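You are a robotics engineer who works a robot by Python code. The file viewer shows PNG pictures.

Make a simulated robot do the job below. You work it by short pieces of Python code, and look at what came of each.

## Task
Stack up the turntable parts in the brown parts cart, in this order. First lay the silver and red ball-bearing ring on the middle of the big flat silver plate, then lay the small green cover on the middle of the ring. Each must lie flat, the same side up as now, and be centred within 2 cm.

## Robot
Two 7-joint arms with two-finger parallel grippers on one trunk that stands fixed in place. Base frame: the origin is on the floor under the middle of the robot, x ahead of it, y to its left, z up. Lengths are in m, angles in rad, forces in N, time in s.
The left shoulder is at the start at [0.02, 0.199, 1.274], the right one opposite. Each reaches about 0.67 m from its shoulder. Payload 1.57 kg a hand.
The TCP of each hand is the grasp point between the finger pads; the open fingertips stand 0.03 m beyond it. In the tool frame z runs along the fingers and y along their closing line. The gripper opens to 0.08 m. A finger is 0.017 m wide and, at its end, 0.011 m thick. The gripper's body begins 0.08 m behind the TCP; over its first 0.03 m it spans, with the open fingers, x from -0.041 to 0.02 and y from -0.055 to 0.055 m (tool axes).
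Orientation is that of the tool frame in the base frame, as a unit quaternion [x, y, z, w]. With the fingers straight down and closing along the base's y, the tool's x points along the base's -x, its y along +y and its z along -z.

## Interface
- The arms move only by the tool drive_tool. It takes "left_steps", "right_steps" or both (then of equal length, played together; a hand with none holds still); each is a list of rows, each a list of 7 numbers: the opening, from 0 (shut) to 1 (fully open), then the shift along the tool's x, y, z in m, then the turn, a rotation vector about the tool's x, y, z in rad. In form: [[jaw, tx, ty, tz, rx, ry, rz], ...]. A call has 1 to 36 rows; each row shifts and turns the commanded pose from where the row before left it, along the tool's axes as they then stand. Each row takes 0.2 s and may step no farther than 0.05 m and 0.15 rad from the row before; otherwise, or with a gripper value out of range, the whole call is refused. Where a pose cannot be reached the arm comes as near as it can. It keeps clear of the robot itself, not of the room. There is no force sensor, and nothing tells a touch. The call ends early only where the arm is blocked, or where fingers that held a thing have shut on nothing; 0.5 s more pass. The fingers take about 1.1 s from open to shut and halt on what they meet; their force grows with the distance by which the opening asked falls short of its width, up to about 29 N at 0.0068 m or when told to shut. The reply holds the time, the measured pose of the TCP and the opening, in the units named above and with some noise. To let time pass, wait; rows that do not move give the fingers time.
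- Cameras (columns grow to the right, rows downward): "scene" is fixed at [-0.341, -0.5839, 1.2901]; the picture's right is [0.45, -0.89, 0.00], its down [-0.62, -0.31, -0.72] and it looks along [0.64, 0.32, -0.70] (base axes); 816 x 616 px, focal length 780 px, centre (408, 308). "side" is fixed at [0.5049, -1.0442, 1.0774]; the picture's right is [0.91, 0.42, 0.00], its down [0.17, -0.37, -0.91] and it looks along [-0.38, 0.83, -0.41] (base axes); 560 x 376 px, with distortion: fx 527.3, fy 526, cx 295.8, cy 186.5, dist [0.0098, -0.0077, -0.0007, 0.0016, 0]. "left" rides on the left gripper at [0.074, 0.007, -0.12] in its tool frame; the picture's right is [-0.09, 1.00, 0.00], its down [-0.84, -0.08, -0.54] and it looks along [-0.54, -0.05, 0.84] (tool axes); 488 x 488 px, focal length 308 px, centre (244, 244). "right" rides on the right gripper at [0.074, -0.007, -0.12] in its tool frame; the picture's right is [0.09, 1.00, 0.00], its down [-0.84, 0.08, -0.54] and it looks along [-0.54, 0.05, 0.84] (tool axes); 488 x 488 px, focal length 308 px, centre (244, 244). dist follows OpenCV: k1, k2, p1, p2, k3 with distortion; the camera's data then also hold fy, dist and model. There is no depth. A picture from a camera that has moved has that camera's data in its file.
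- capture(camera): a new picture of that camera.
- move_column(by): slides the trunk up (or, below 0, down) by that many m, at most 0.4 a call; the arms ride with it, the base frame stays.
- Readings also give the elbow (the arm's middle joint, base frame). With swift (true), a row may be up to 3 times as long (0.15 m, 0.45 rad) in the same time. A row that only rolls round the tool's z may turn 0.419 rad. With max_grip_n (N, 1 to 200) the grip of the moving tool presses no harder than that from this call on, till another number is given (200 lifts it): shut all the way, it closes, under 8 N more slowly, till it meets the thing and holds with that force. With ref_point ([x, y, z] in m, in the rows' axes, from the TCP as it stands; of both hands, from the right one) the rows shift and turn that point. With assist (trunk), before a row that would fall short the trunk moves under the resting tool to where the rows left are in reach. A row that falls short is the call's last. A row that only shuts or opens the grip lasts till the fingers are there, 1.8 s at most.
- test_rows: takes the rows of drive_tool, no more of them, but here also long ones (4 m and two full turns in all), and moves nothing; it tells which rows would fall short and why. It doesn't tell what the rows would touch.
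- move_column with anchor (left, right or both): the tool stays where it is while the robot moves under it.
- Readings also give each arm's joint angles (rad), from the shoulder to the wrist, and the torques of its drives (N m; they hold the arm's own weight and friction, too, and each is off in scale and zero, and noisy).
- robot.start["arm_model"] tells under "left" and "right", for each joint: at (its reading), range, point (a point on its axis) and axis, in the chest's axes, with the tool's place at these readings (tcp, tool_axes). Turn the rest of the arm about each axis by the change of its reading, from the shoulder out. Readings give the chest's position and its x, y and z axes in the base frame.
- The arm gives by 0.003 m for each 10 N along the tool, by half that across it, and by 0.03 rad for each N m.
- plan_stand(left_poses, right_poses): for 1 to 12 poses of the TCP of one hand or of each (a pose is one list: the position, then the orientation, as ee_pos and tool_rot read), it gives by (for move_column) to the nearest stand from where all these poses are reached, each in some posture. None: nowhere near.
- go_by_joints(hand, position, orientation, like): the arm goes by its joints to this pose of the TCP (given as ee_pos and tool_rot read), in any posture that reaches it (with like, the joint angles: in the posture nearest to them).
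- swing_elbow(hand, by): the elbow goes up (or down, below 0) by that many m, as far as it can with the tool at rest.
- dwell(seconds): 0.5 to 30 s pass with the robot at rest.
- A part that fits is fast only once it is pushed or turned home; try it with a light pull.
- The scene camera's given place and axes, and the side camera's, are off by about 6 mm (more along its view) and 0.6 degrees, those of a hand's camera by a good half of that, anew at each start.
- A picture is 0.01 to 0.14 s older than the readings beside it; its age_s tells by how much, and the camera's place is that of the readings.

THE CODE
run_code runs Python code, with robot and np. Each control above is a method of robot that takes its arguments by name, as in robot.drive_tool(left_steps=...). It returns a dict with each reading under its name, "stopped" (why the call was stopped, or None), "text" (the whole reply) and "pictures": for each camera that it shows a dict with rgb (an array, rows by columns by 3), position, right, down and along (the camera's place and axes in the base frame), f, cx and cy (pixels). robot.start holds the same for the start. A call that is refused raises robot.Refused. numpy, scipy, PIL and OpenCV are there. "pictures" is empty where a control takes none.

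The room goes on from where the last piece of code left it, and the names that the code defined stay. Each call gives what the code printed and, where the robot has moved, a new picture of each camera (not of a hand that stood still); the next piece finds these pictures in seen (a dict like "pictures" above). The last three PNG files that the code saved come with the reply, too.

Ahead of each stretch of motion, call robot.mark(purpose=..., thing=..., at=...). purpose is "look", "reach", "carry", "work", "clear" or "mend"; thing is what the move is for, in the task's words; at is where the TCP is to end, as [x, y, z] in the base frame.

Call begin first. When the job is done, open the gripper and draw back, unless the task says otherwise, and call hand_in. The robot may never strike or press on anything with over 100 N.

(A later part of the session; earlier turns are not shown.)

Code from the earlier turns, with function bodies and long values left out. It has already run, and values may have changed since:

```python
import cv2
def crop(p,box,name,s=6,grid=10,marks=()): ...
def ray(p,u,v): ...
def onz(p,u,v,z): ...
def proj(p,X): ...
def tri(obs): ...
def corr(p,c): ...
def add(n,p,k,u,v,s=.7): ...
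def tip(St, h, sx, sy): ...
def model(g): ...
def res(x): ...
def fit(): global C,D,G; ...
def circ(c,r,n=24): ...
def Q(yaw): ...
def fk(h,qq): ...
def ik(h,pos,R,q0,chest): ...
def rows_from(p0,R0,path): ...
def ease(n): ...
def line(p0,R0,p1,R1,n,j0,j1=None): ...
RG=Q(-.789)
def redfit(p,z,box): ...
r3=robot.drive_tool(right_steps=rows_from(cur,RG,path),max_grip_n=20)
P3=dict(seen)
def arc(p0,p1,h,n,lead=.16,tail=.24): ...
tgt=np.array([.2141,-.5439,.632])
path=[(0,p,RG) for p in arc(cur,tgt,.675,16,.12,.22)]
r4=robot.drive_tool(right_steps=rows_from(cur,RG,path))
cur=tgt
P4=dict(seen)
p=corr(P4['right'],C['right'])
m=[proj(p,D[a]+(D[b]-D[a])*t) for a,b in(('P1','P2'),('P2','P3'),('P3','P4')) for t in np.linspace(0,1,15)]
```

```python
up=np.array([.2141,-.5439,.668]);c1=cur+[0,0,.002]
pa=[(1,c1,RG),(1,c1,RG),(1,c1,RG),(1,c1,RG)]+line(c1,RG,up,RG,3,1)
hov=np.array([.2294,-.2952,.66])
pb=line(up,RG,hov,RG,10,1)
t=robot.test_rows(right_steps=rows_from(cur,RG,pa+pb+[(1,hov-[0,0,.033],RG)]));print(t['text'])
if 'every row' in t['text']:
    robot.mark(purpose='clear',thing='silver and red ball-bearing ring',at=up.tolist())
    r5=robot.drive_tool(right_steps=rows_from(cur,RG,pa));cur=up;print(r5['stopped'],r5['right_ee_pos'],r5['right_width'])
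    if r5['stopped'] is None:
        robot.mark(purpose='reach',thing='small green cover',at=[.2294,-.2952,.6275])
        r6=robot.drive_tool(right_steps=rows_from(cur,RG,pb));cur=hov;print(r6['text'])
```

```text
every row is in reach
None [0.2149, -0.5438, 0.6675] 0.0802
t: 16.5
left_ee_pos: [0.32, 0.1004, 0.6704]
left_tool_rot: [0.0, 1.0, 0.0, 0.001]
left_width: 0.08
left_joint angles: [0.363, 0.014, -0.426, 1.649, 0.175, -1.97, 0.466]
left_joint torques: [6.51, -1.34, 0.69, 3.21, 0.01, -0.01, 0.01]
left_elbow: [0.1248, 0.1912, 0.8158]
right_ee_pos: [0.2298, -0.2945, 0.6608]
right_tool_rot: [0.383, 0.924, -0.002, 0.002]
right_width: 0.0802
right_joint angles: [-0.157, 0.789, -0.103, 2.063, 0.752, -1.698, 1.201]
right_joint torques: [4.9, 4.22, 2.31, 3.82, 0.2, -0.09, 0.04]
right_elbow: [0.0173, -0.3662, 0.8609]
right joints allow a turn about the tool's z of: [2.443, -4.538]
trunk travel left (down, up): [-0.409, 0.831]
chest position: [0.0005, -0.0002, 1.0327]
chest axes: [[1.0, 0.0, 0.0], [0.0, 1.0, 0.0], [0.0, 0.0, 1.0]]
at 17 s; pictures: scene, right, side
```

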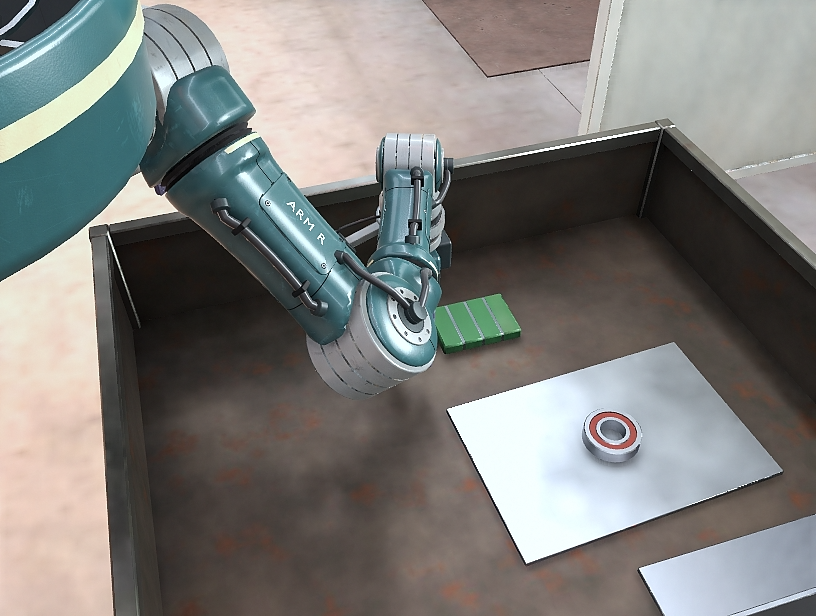

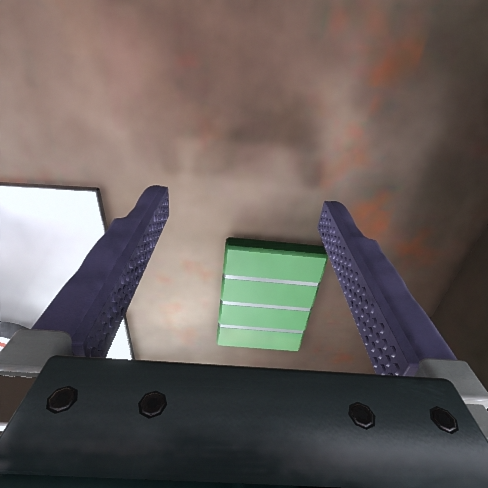

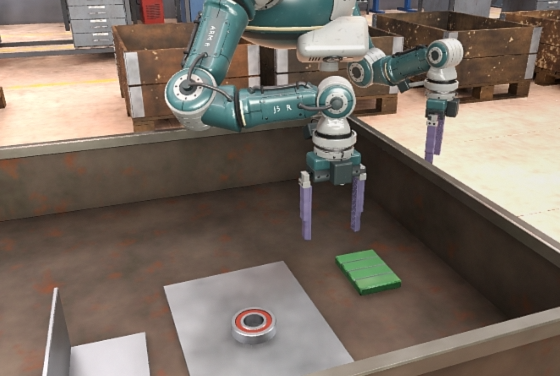

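```python
P6=dict(seen)
def greenbox(p,z):
    im=p['rgb'].astype(float);m=(im[...,1]>im[...,0]*1.12)&(im[...,1]>im[...,2]*1.12)&(im[...,1]>95)
    m=cv2.morphologyEx(m.astype(np.uint8),cv2.MORPH_CLOSE,np.ones((9,9),np.uint8))
    n,lab,st,_=cv2.connectedComponentsWithStats(m);k=1+np.argmax(st[1:,4])
    c=cv2.findContours((lab==k).astype(np.uint8),cv2.RETR_EXTERNAL,cv2.CHAIN_APPROX_NONE)[0][0][:,0]
    X=np.array([onz(p,u,v,z)[:2] for u,v in c])*1000
    (a,b),(w,h),an=cv2.minAreaRect(X.astype(np.float32));return np.round([a,b,w,h,an],1)
print('r5 pics',list(r5['pictures']))
for n in r5['pictures']:
    if n in('side',): print('after release',n,greenbox(corr(r5['pictures'][n],C[n]),.6075))
for n in('scene','side','right'):
    print(n,greenbox(corr(P6[n],C[n]),.6075))
    c=robot.capture(camera=n)['pictures'][n];print('  anew',greenbox(corr(c,C[n]),.6075))
crop(P6['right'],(200,220,345,365),'a.png',7)
crop(P6['side'],(320,235,420,305),'b.png',10)
crop(P6['scene'],(420,280,535,365),'c.png',9)
```

```text
r5 pics []
scene [ 310.1 -343.6   72.9   99.7   43.3]
  anew [ 310.1 -343.6   72.9   99.7   43.3]
side [ 311.4 -344.2   71.8  105.7   44.1]
  anew [ 311.8 -344.    71.8  106.1   43.6]
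right [ 311.1 -342.    70.4  101.    44. ]
  anew [ 311.1 -342.    70.5  100.8   43.8]
at 17 s; pictures: a.png, b.png, c.png
```

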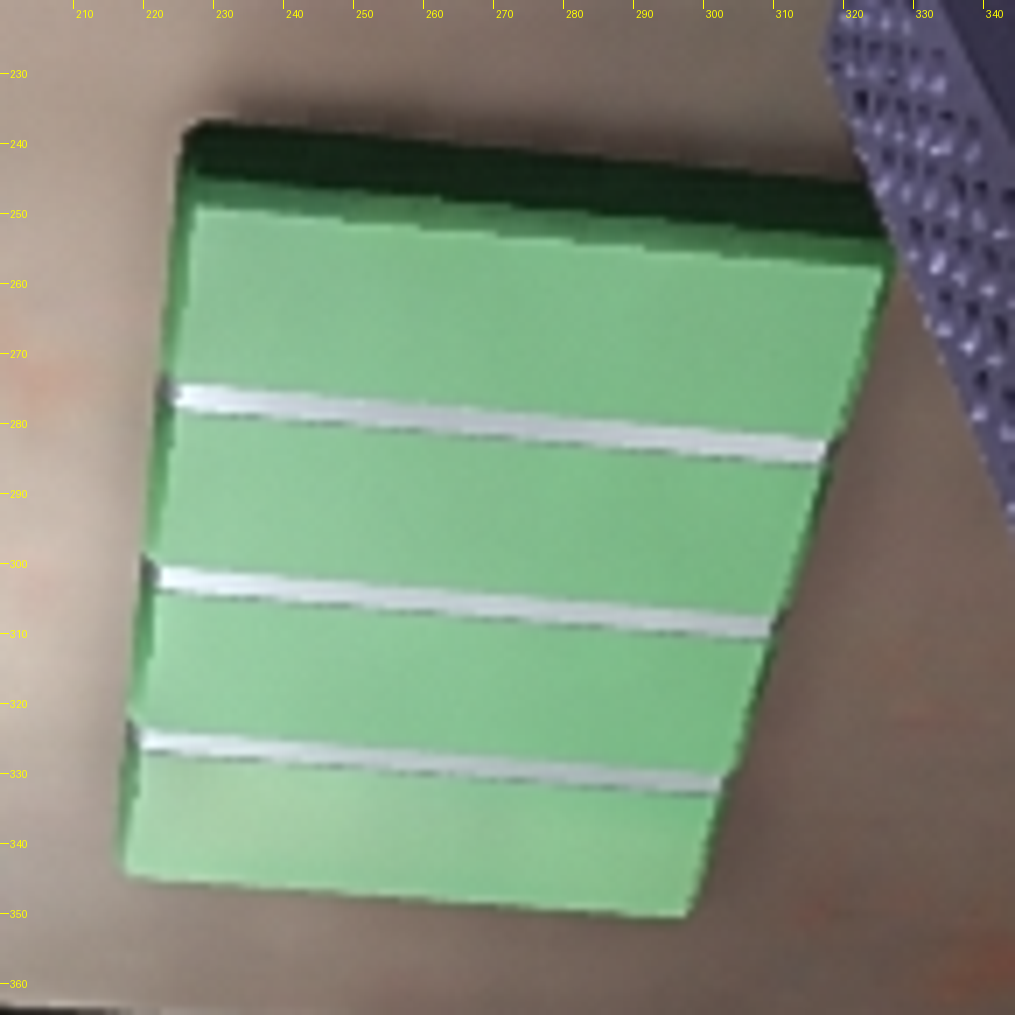

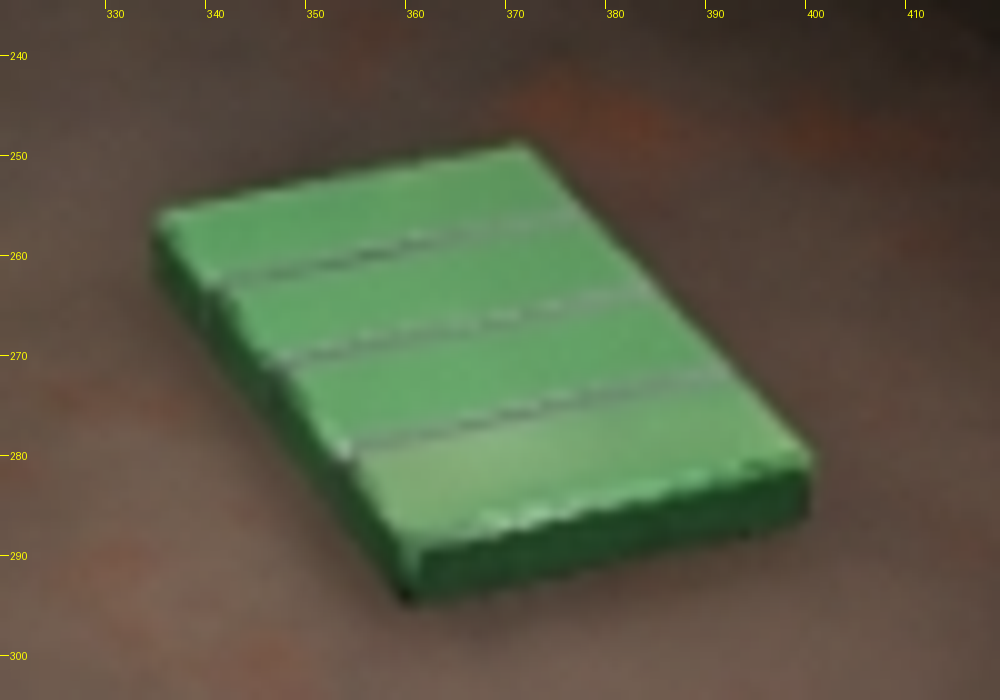

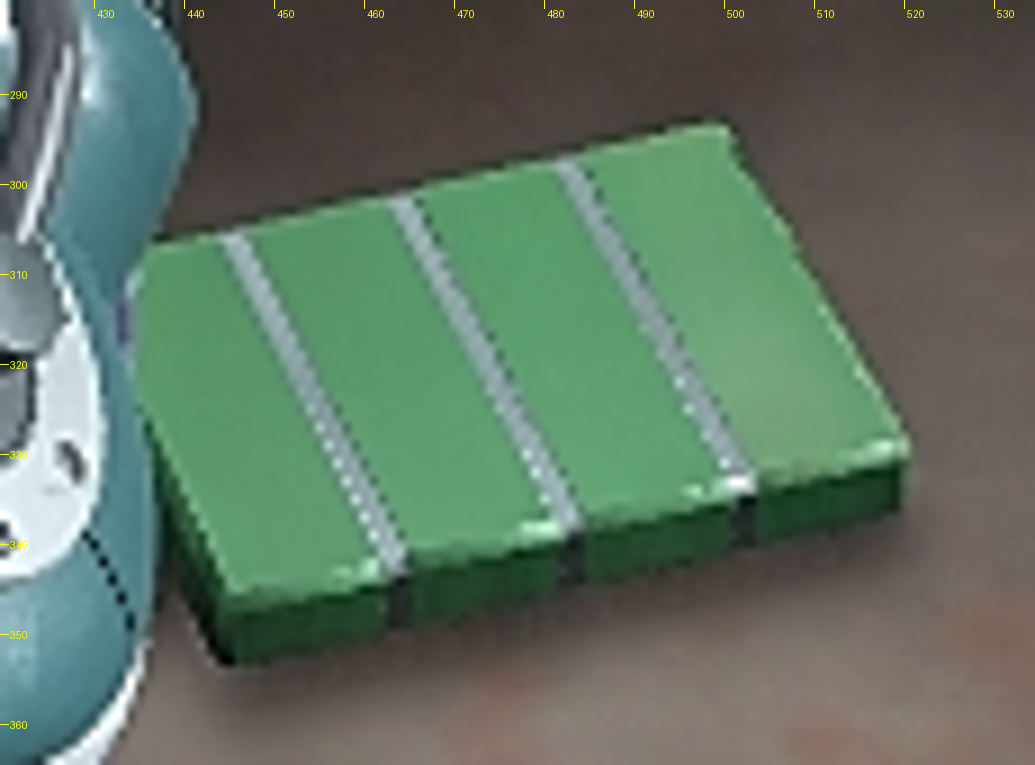

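```python
p=corr(P6['right'],C['right'])
cs=np.array([onz(p,u,v,.6075) for u,v in[(227.3,248.7),(326,257.8),(297.5,350.3),(218,344.5)]]);print(cs,cs.mean(0))
e=(cs[2]-cs[1])+(cs[3]-cs[0]);yaw=np.arctan2(e[1],e[0]);print(yaw)
RC=Q(-.80)
hov=np.array([.3112,-.3424,.652])
robot.mark(purpose='reach',thing='small green cover',at=[.3112,-.3424,.6275])
r7=robot.drive_tool(right_steps=rows_from(cur,RG,line(cur,RG,hov,RC,5,1)));cur=hov;print(r7['text'])
```

```text
[[ 0.25434303 -0.33102226  0.6075    ]
 [ 0.30231463 -0.28443296  0.6075    ]
 [ 0.3699596  -0.35353687  0.6075    ]
 [ 0.32176496 -0.40053791  0.6075    ]] [ 0.31209556 -0.3423825   0.6075    ]
-0.7983781721603089
t: 18.0
left_ee_pos: [0.3201, 0.1005, 0.6704]
left_tool_rot: [0.0, 1.0, 0.0, 0.001]
left_width: 0.08
left_joint angles: [0.365, 0.014, -0.426, 1.648, 0.175, -1.97, 0.464]
left_joint torques: [6.95, -1.81, 0.77, 3.01, 0.03, 0.04, -0.02]
left_elbow: [0.1276, 0.1931, 0.8174]
right_ee_pos: [0.3104, -0.3421, 0.6521]
right_tool_rot: [0.386, 0.922, -0.001, -0.001]
right_width: 0.0802
right_joint angles: [0.248, 0.737, -0.222, 1.541, 0.763, -1.646, 0.937]
right_joint torques: [8.22, 4.76, 2.26, 3.41, -0.04, -0.06, 0.05]
right_elbow: [0.0869, -0.356, 0.8623]
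right joints allow a turn about the tool's z of: [3.316, -4.189]
trunk travel left (down, up): [-0.409, 0.831]
chest position: [0.0004, -0.0002, 1.0327]
chest axes: [[1.0, 0.0, -0.0001], [0.0, 1.0, 0.0], [0.0001, 0.0, 1.0]]
at 18 s; pictures: scene, right, side
```

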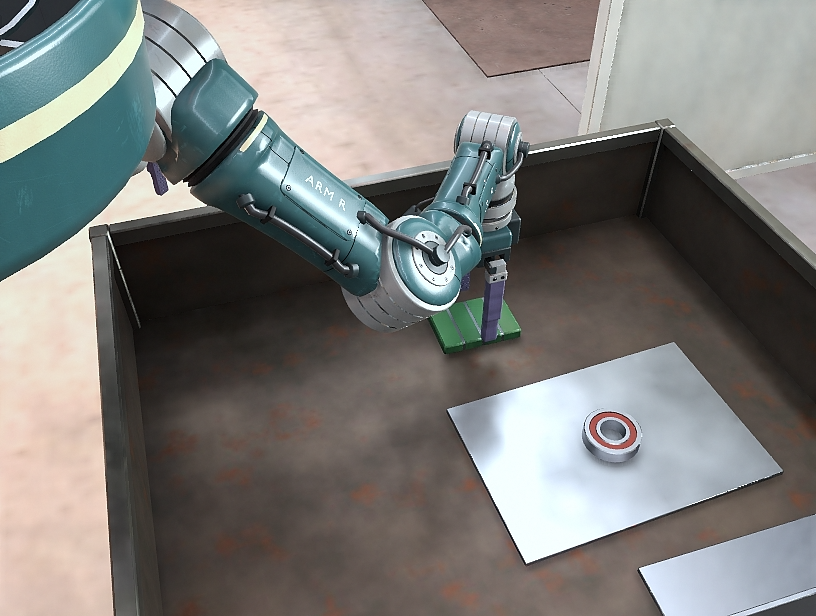

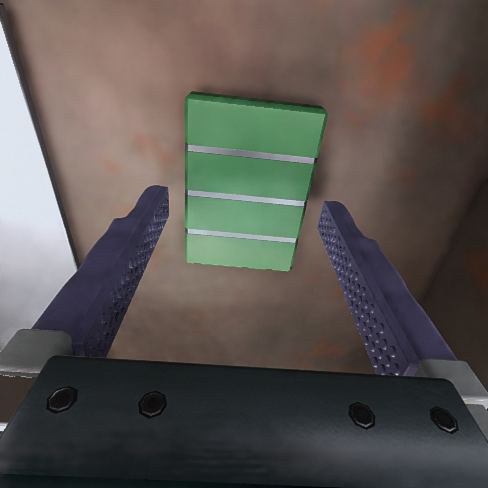

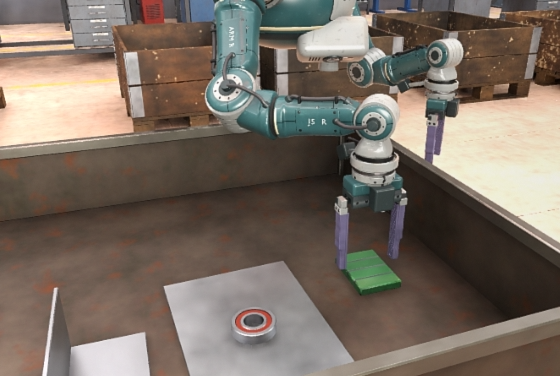

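```python
P7=dict(seen);p=corr(P7['right'],C['right'])
cs=np.array([onz(p,u,v,.6075) for u,v in[(187.5,98.5),(324,113),(290,270),(188,262.5)]]);cc=cs.mean(0);print(cc,greenbox(p,.6075))
off=cc[:2]-np.array(r7['right_ee_pos'][:2]);print(off)
if np.linalg.norm(off)<.003:
    tgt=np.array([.3116,-.3423,.6278])
    path=line(cur,RC,tgt,RC,4,1)+[(0,tgt,RC)]
    r8=robot.drive_tool(right_steps=rows_from(cur,RC,path),max_grip_n=15);print(r8['text']);cur=tgt
```

```text
[ 0.31270256 -0.3418204   0.6075    ] [ 312.1 -341.4   69.5   99.9   44.1]
[0.00230256 0.0002796 ]
t: 20.3
left_ee_pos: [0.3198, 0.1001, 0.6703]
left_tool_rot: [0.0, 1.0, 0.0, 0.001]
left_width: 0.08
left_joint angles: [0.365, 0.014, -0.426, 1.648, 0.175, -1.97, 0.464]
left_joint torques: [6.48, -1.48, 0.51, 3.25, 0.01, -0.02, 0.0]
left_elbow: [0.1276, 0.1931, 0.8174]
right_ee_pos: [0.3114, -0.3424, 0.6283]
right_tool_rot: [0.391, 0.921, -0.001, 0.0]
right_width: 0.07
right_joint angles: [0.248, 0.7, -0.248, 1.452, 0.726, -1.567, 0.913]
right_joint torques: [8.97, 4.2, 2.19, 3.61, 0.12, 0.29, 0.02]
right_elbow: [0.0907, -0.3508, 0.8587]
right joints allow a turn about the tool's z of: [3.316, -4.189]
trunk travel left (down, up): [-0.409, 0.831]
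chest position: [0.0001, -0.0004, 1.0328]
chest axes: [[1.0, 0.0, -0.0004], [0.0, 1.0, -0.0002], [0.0004, 0.0002, 1.0]]
at 20 s; pictures: scene, right, side
```

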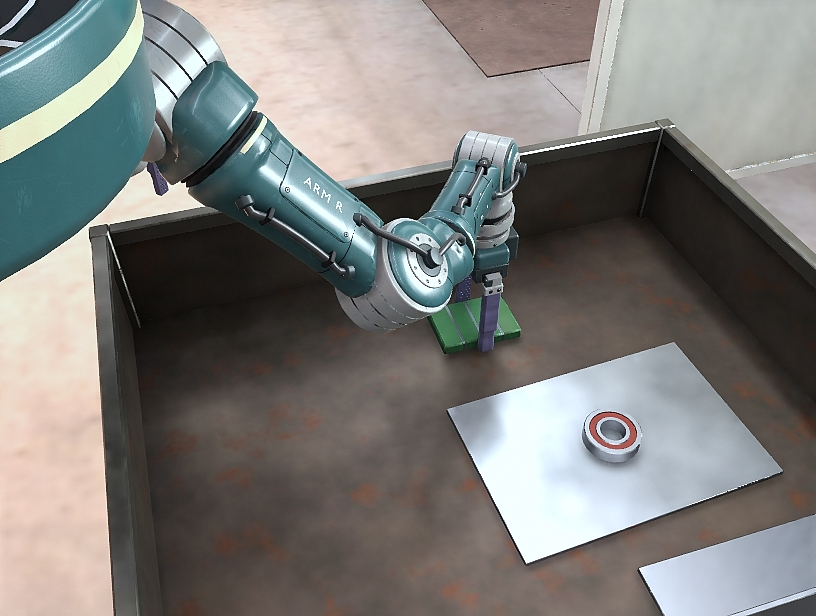

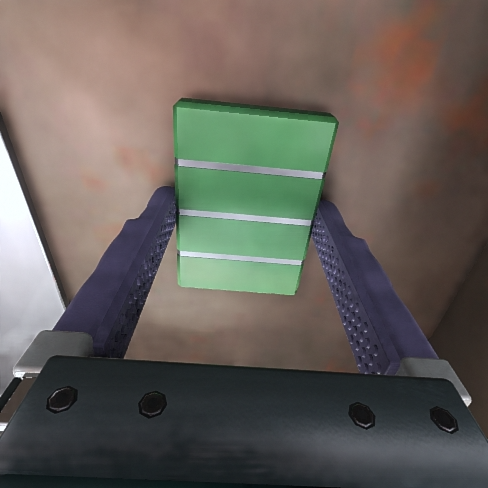

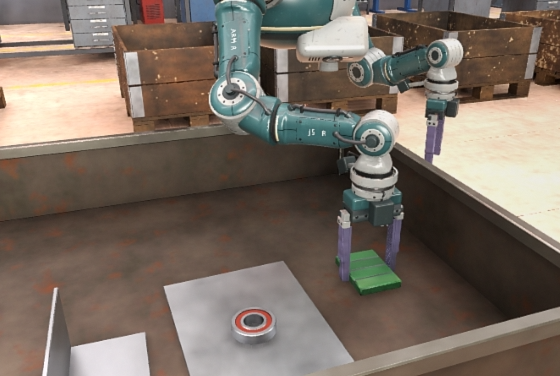

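```python
P8=dict(seen)
ra=redfit(corr(P8['scene'],C['scene']),.6155,(580,405,645,455))[0];rb=redfit(corr(P8['side'],C['side']),.6155,(230,305,280,338))[0]
print(ra,rb,greenbox(corr(P8['right'],C['right']),.6075))
rg=(ra[:2]+rb[:2])/2
tgt=np.array([*rg,.6492]);RP=Q(-.76)
robot.mark(purpose='carry',thing='small green cover',at=tgt.round(4).tolist())
pp=arc(cur,tgt,.688,16,.12,.22);es=ease(12).tolist()+[1]*4
path=[(0,p,Q(-.80+.04*s)) for p,s in zip(pp,es)]
r9=robot.drive_tool(right_steps=rows_from(cur,RC,path));print(r9['text']);cur=tgt
```

```text
[ 0.21423214 -0.54556231  0.02154257] [ 0.21350715 -0.54465068  0.02191   ] [ 311.  -341.2   69.9   99.5   43.9]
t: 23.7
left_ee_pos: [0.3208, 0.1006, 0.6703]
left_tool_rot: [0.0, 1.0, 0.0, 0.001]
left_width: 0.08
left_joint angles: [0.365, 0.014, -0.426, 1.648, 0.175, -1.97, 0.464]
left_joint torques: [6.46, -1.42, 0.54, 3.09, 0.0, 0.03, 0.02]
left_elbow: [0.1276, 0.1931, 0.8174]
right_ee_pos: [0.2136, -0.5435, 0.6491]
right_tool_rot: [0.373, 0.928, -0.001, 0.0]
right_width: 0.07
right_joint angles: [0.017, 1.03, 0.136, 0.965, 1.035, -1.386, 0.176]
right_joint torques: [5.72, 11.75, 3.51, 3.36, 0.06, 0.15, 0.02]
right_elbow: [0.0473, -0.4055, 0.9178]
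right joints allow a turn about the tool's z of: [3.665, -3.142]
trunk travel left (down, up): [-0.409, 0.831]
chest position: [-0.0, 0.0005, 1.0341]
chest axes: [[1.0, 0.0, -0.0003], [0.0, 1.0, 0.0008], [0.0003, -0.0008, 1.0]]
at 24 s; pictures: scene, right, side
```

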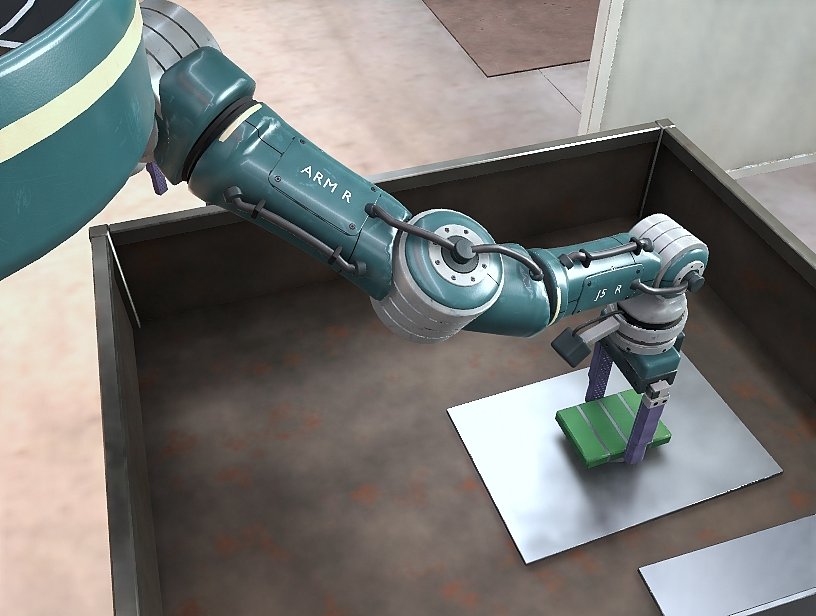

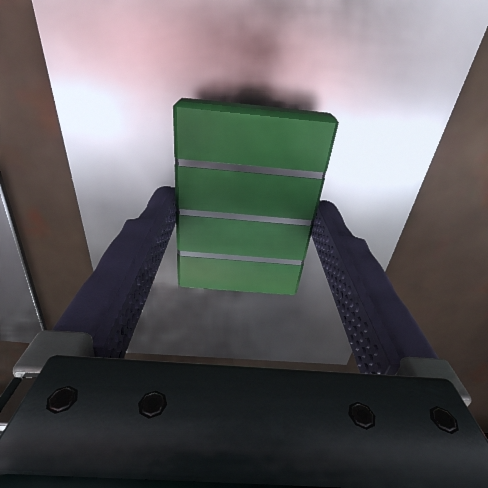

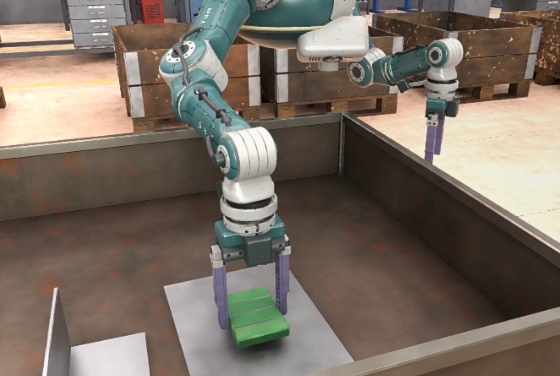

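```python
c1=cur-[0,0,.001];up=np.array([cur[0],cur[1],.78])
robot.mark(purpose='clear',thing='small green cover',at=up.round(4).tolist())
path=[(0,c1,RP),(1,c1,RP)]+line(c1,RP,up,RP,7,1)
r10=robot.drive_tool(right_steps=rows_from(cur,RP,path));print(r10['text']);cur=up
```

```text
t: 26.5
left_ee_pos: [0.3204, 0.1001, 0.6703]
left_tool_rot: [0.0, 1.0, 0.0, 0.001]
left_width: 0.08
left_joint angles: [0.365, 0.014, -0.426, 1.648, 0.175, -1.97, 0.464]
left_joint torques: [6.45, -1.46, 0.62, 3.4, -0.01, 0.01, 0.0]
left_elbow: [0.1276, 0.1931, 0.8174]
right_ee_pos: [0.2126, -0.5426, 0.7793]
right_tool_rot: [0.369, 0.93, -0.001, -0.001]
right_width: 0.0801
right_joint angles: [-0.262, 1.23, 0.555, 1.306, 1.175, -1.738, 0.319]
right_joint torques: [4.58, 10.43, 2.93, 1.62, 0.15, -0.06, -0.03]
right_elbow: [0.0255, -0.4309, 0.9601]
right joints allow a turn about the tool's z of: [2.793, -3.316]
trunk travel left (down, up): [-0.409, 0.831]
chest position: [0.0003, 0.0007, 1.0322]
chest axes: [[1.0, 0.0, -0.0001], [0.0, 1.0, 0.0], [0.0001, 0.0, 1.0]]
at 27 s; pictures: scene, right, side
```

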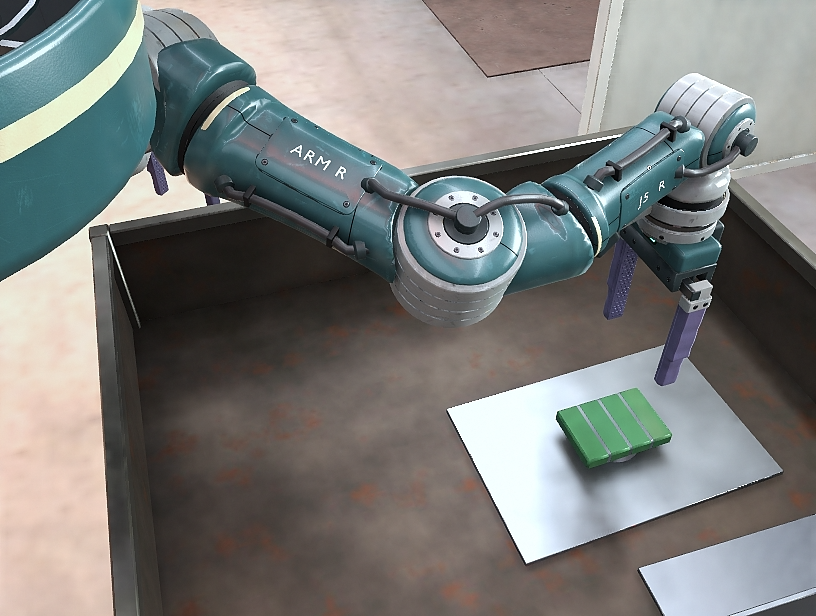

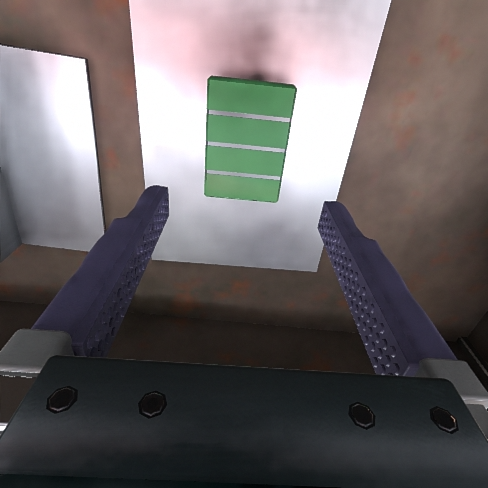

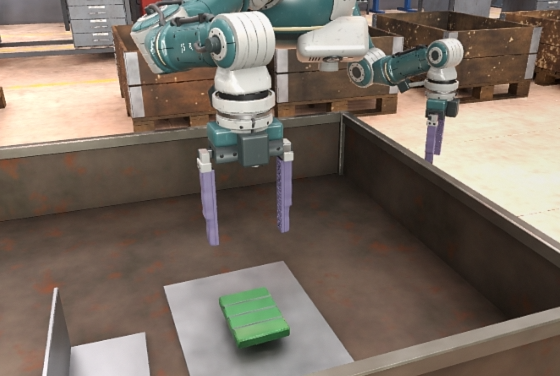

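```python
PF=dict(seen)
for n in('scene','side','right'): print(n,greenbox(corr(PF[n],C[n]),.628))
a=-.76;e=np.array([np.cos(a),np.sin(a),0]);f=np.array([-e[1],e[0],0]);c=np.array([.2141,-.5439,.628])
M=[c+i*.0487*e+j*.034*f for i in(1,-1) for j in(1,-1)]+circ([*rg,.6005],.031)+[D[k] for k in('P1','P2','P3','P4')]
for n,box,fn,s in(('scene',(540,375,690,485),'a.png',7),('side',(200,275,310,360),'b.png',9),('scene',(430,320,816,600),'c.png',3)):
    p=corr(PF[n],C[n]);crop(p,box,fn,s,20,[proj(p,X) for X in M])
```

```text
scene [ 213.4 -544.6   70.7  100.5   46.8]
side [ 215.1 -547.7   74.5  114.8   46.4]
right [ 214.3 -543.6   69.8   99.4   46.6]
at 27 s; pictures: a.png, b.png, c.png
```

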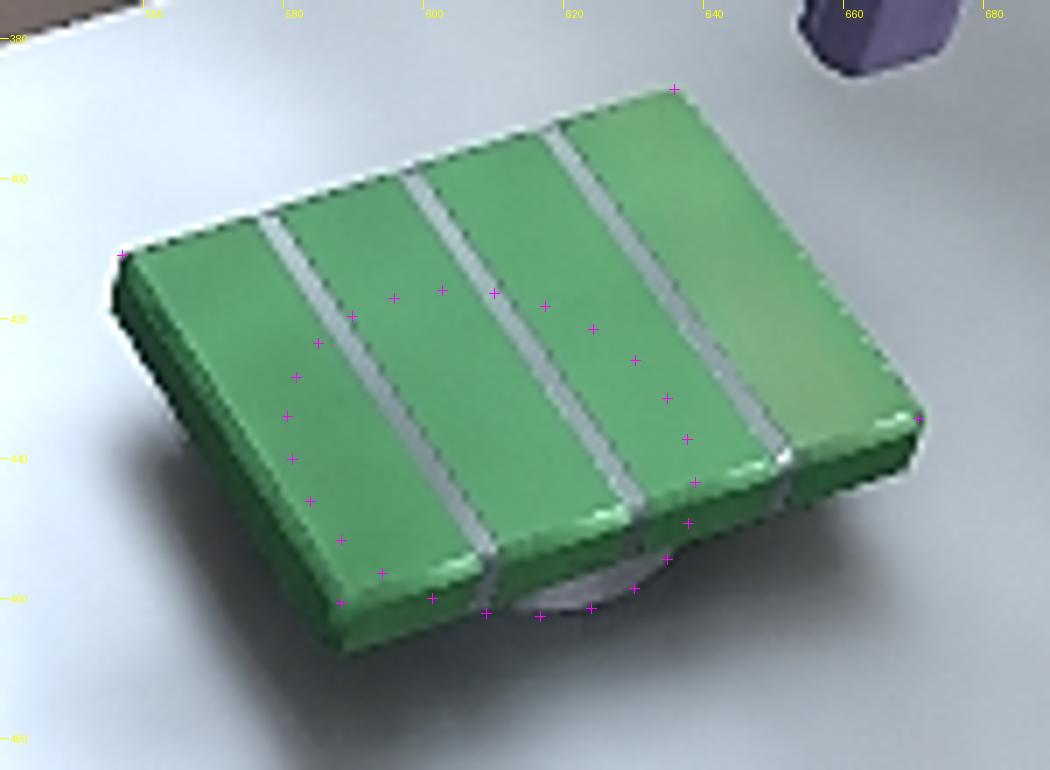

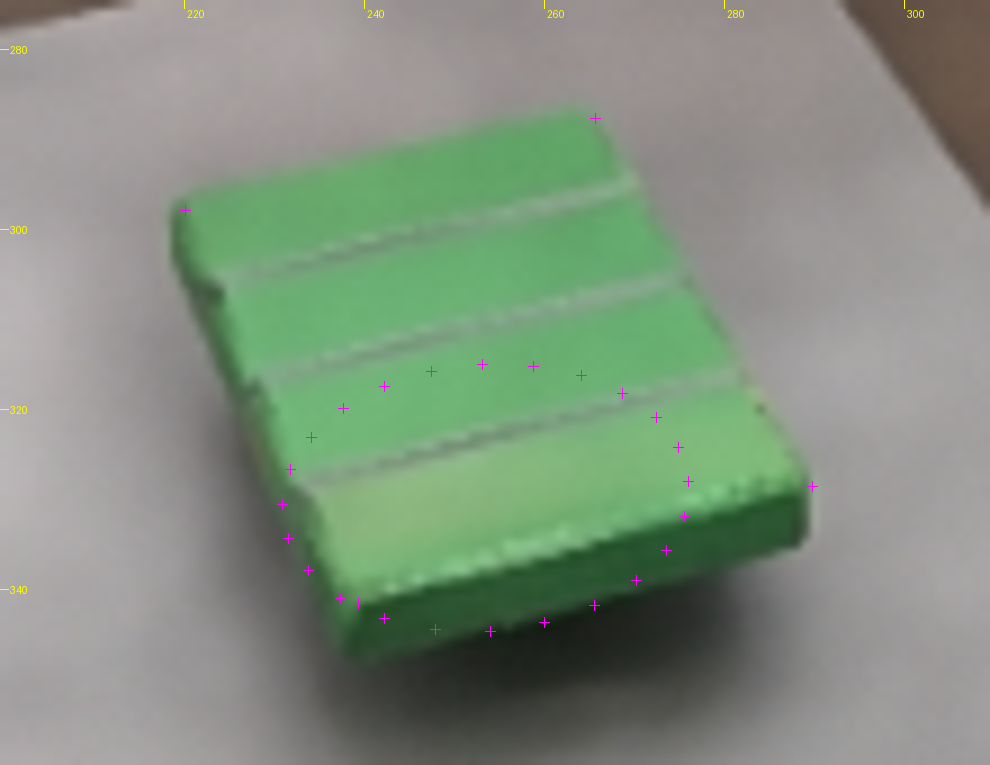

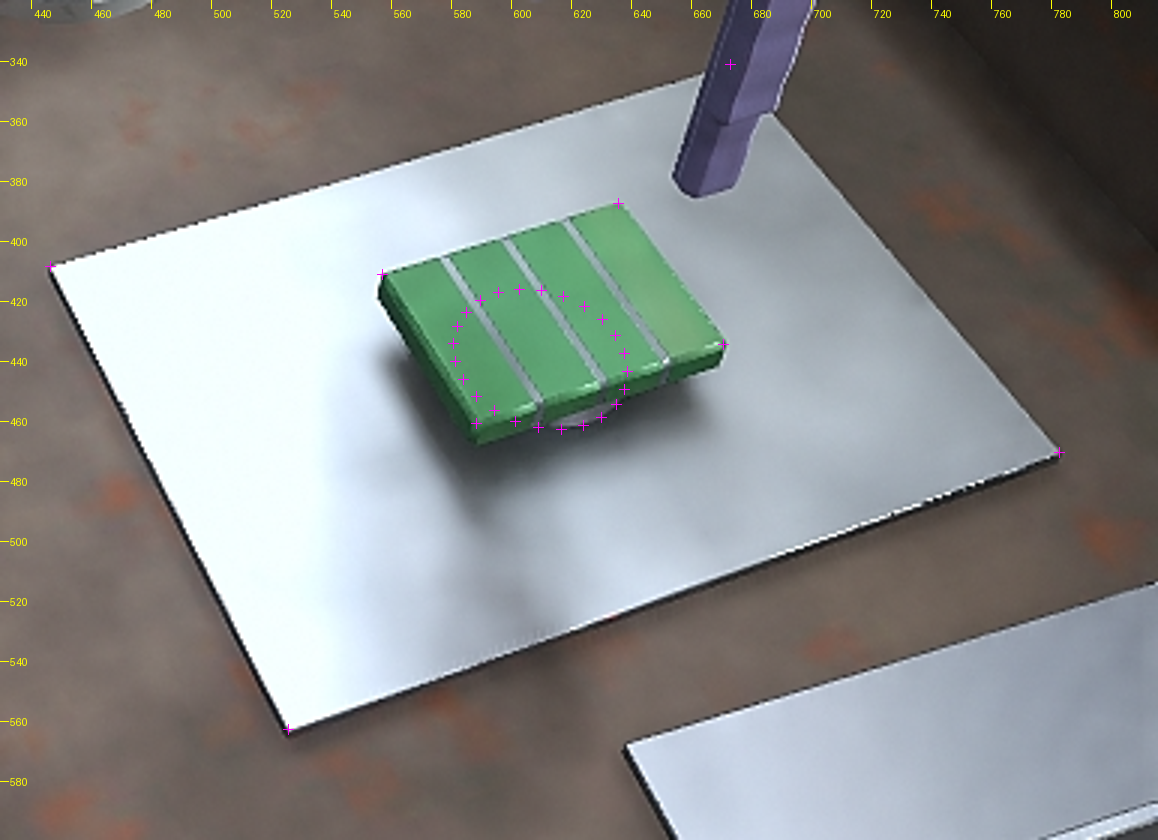

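Request:
hand_in()

```text
Handed in.
```

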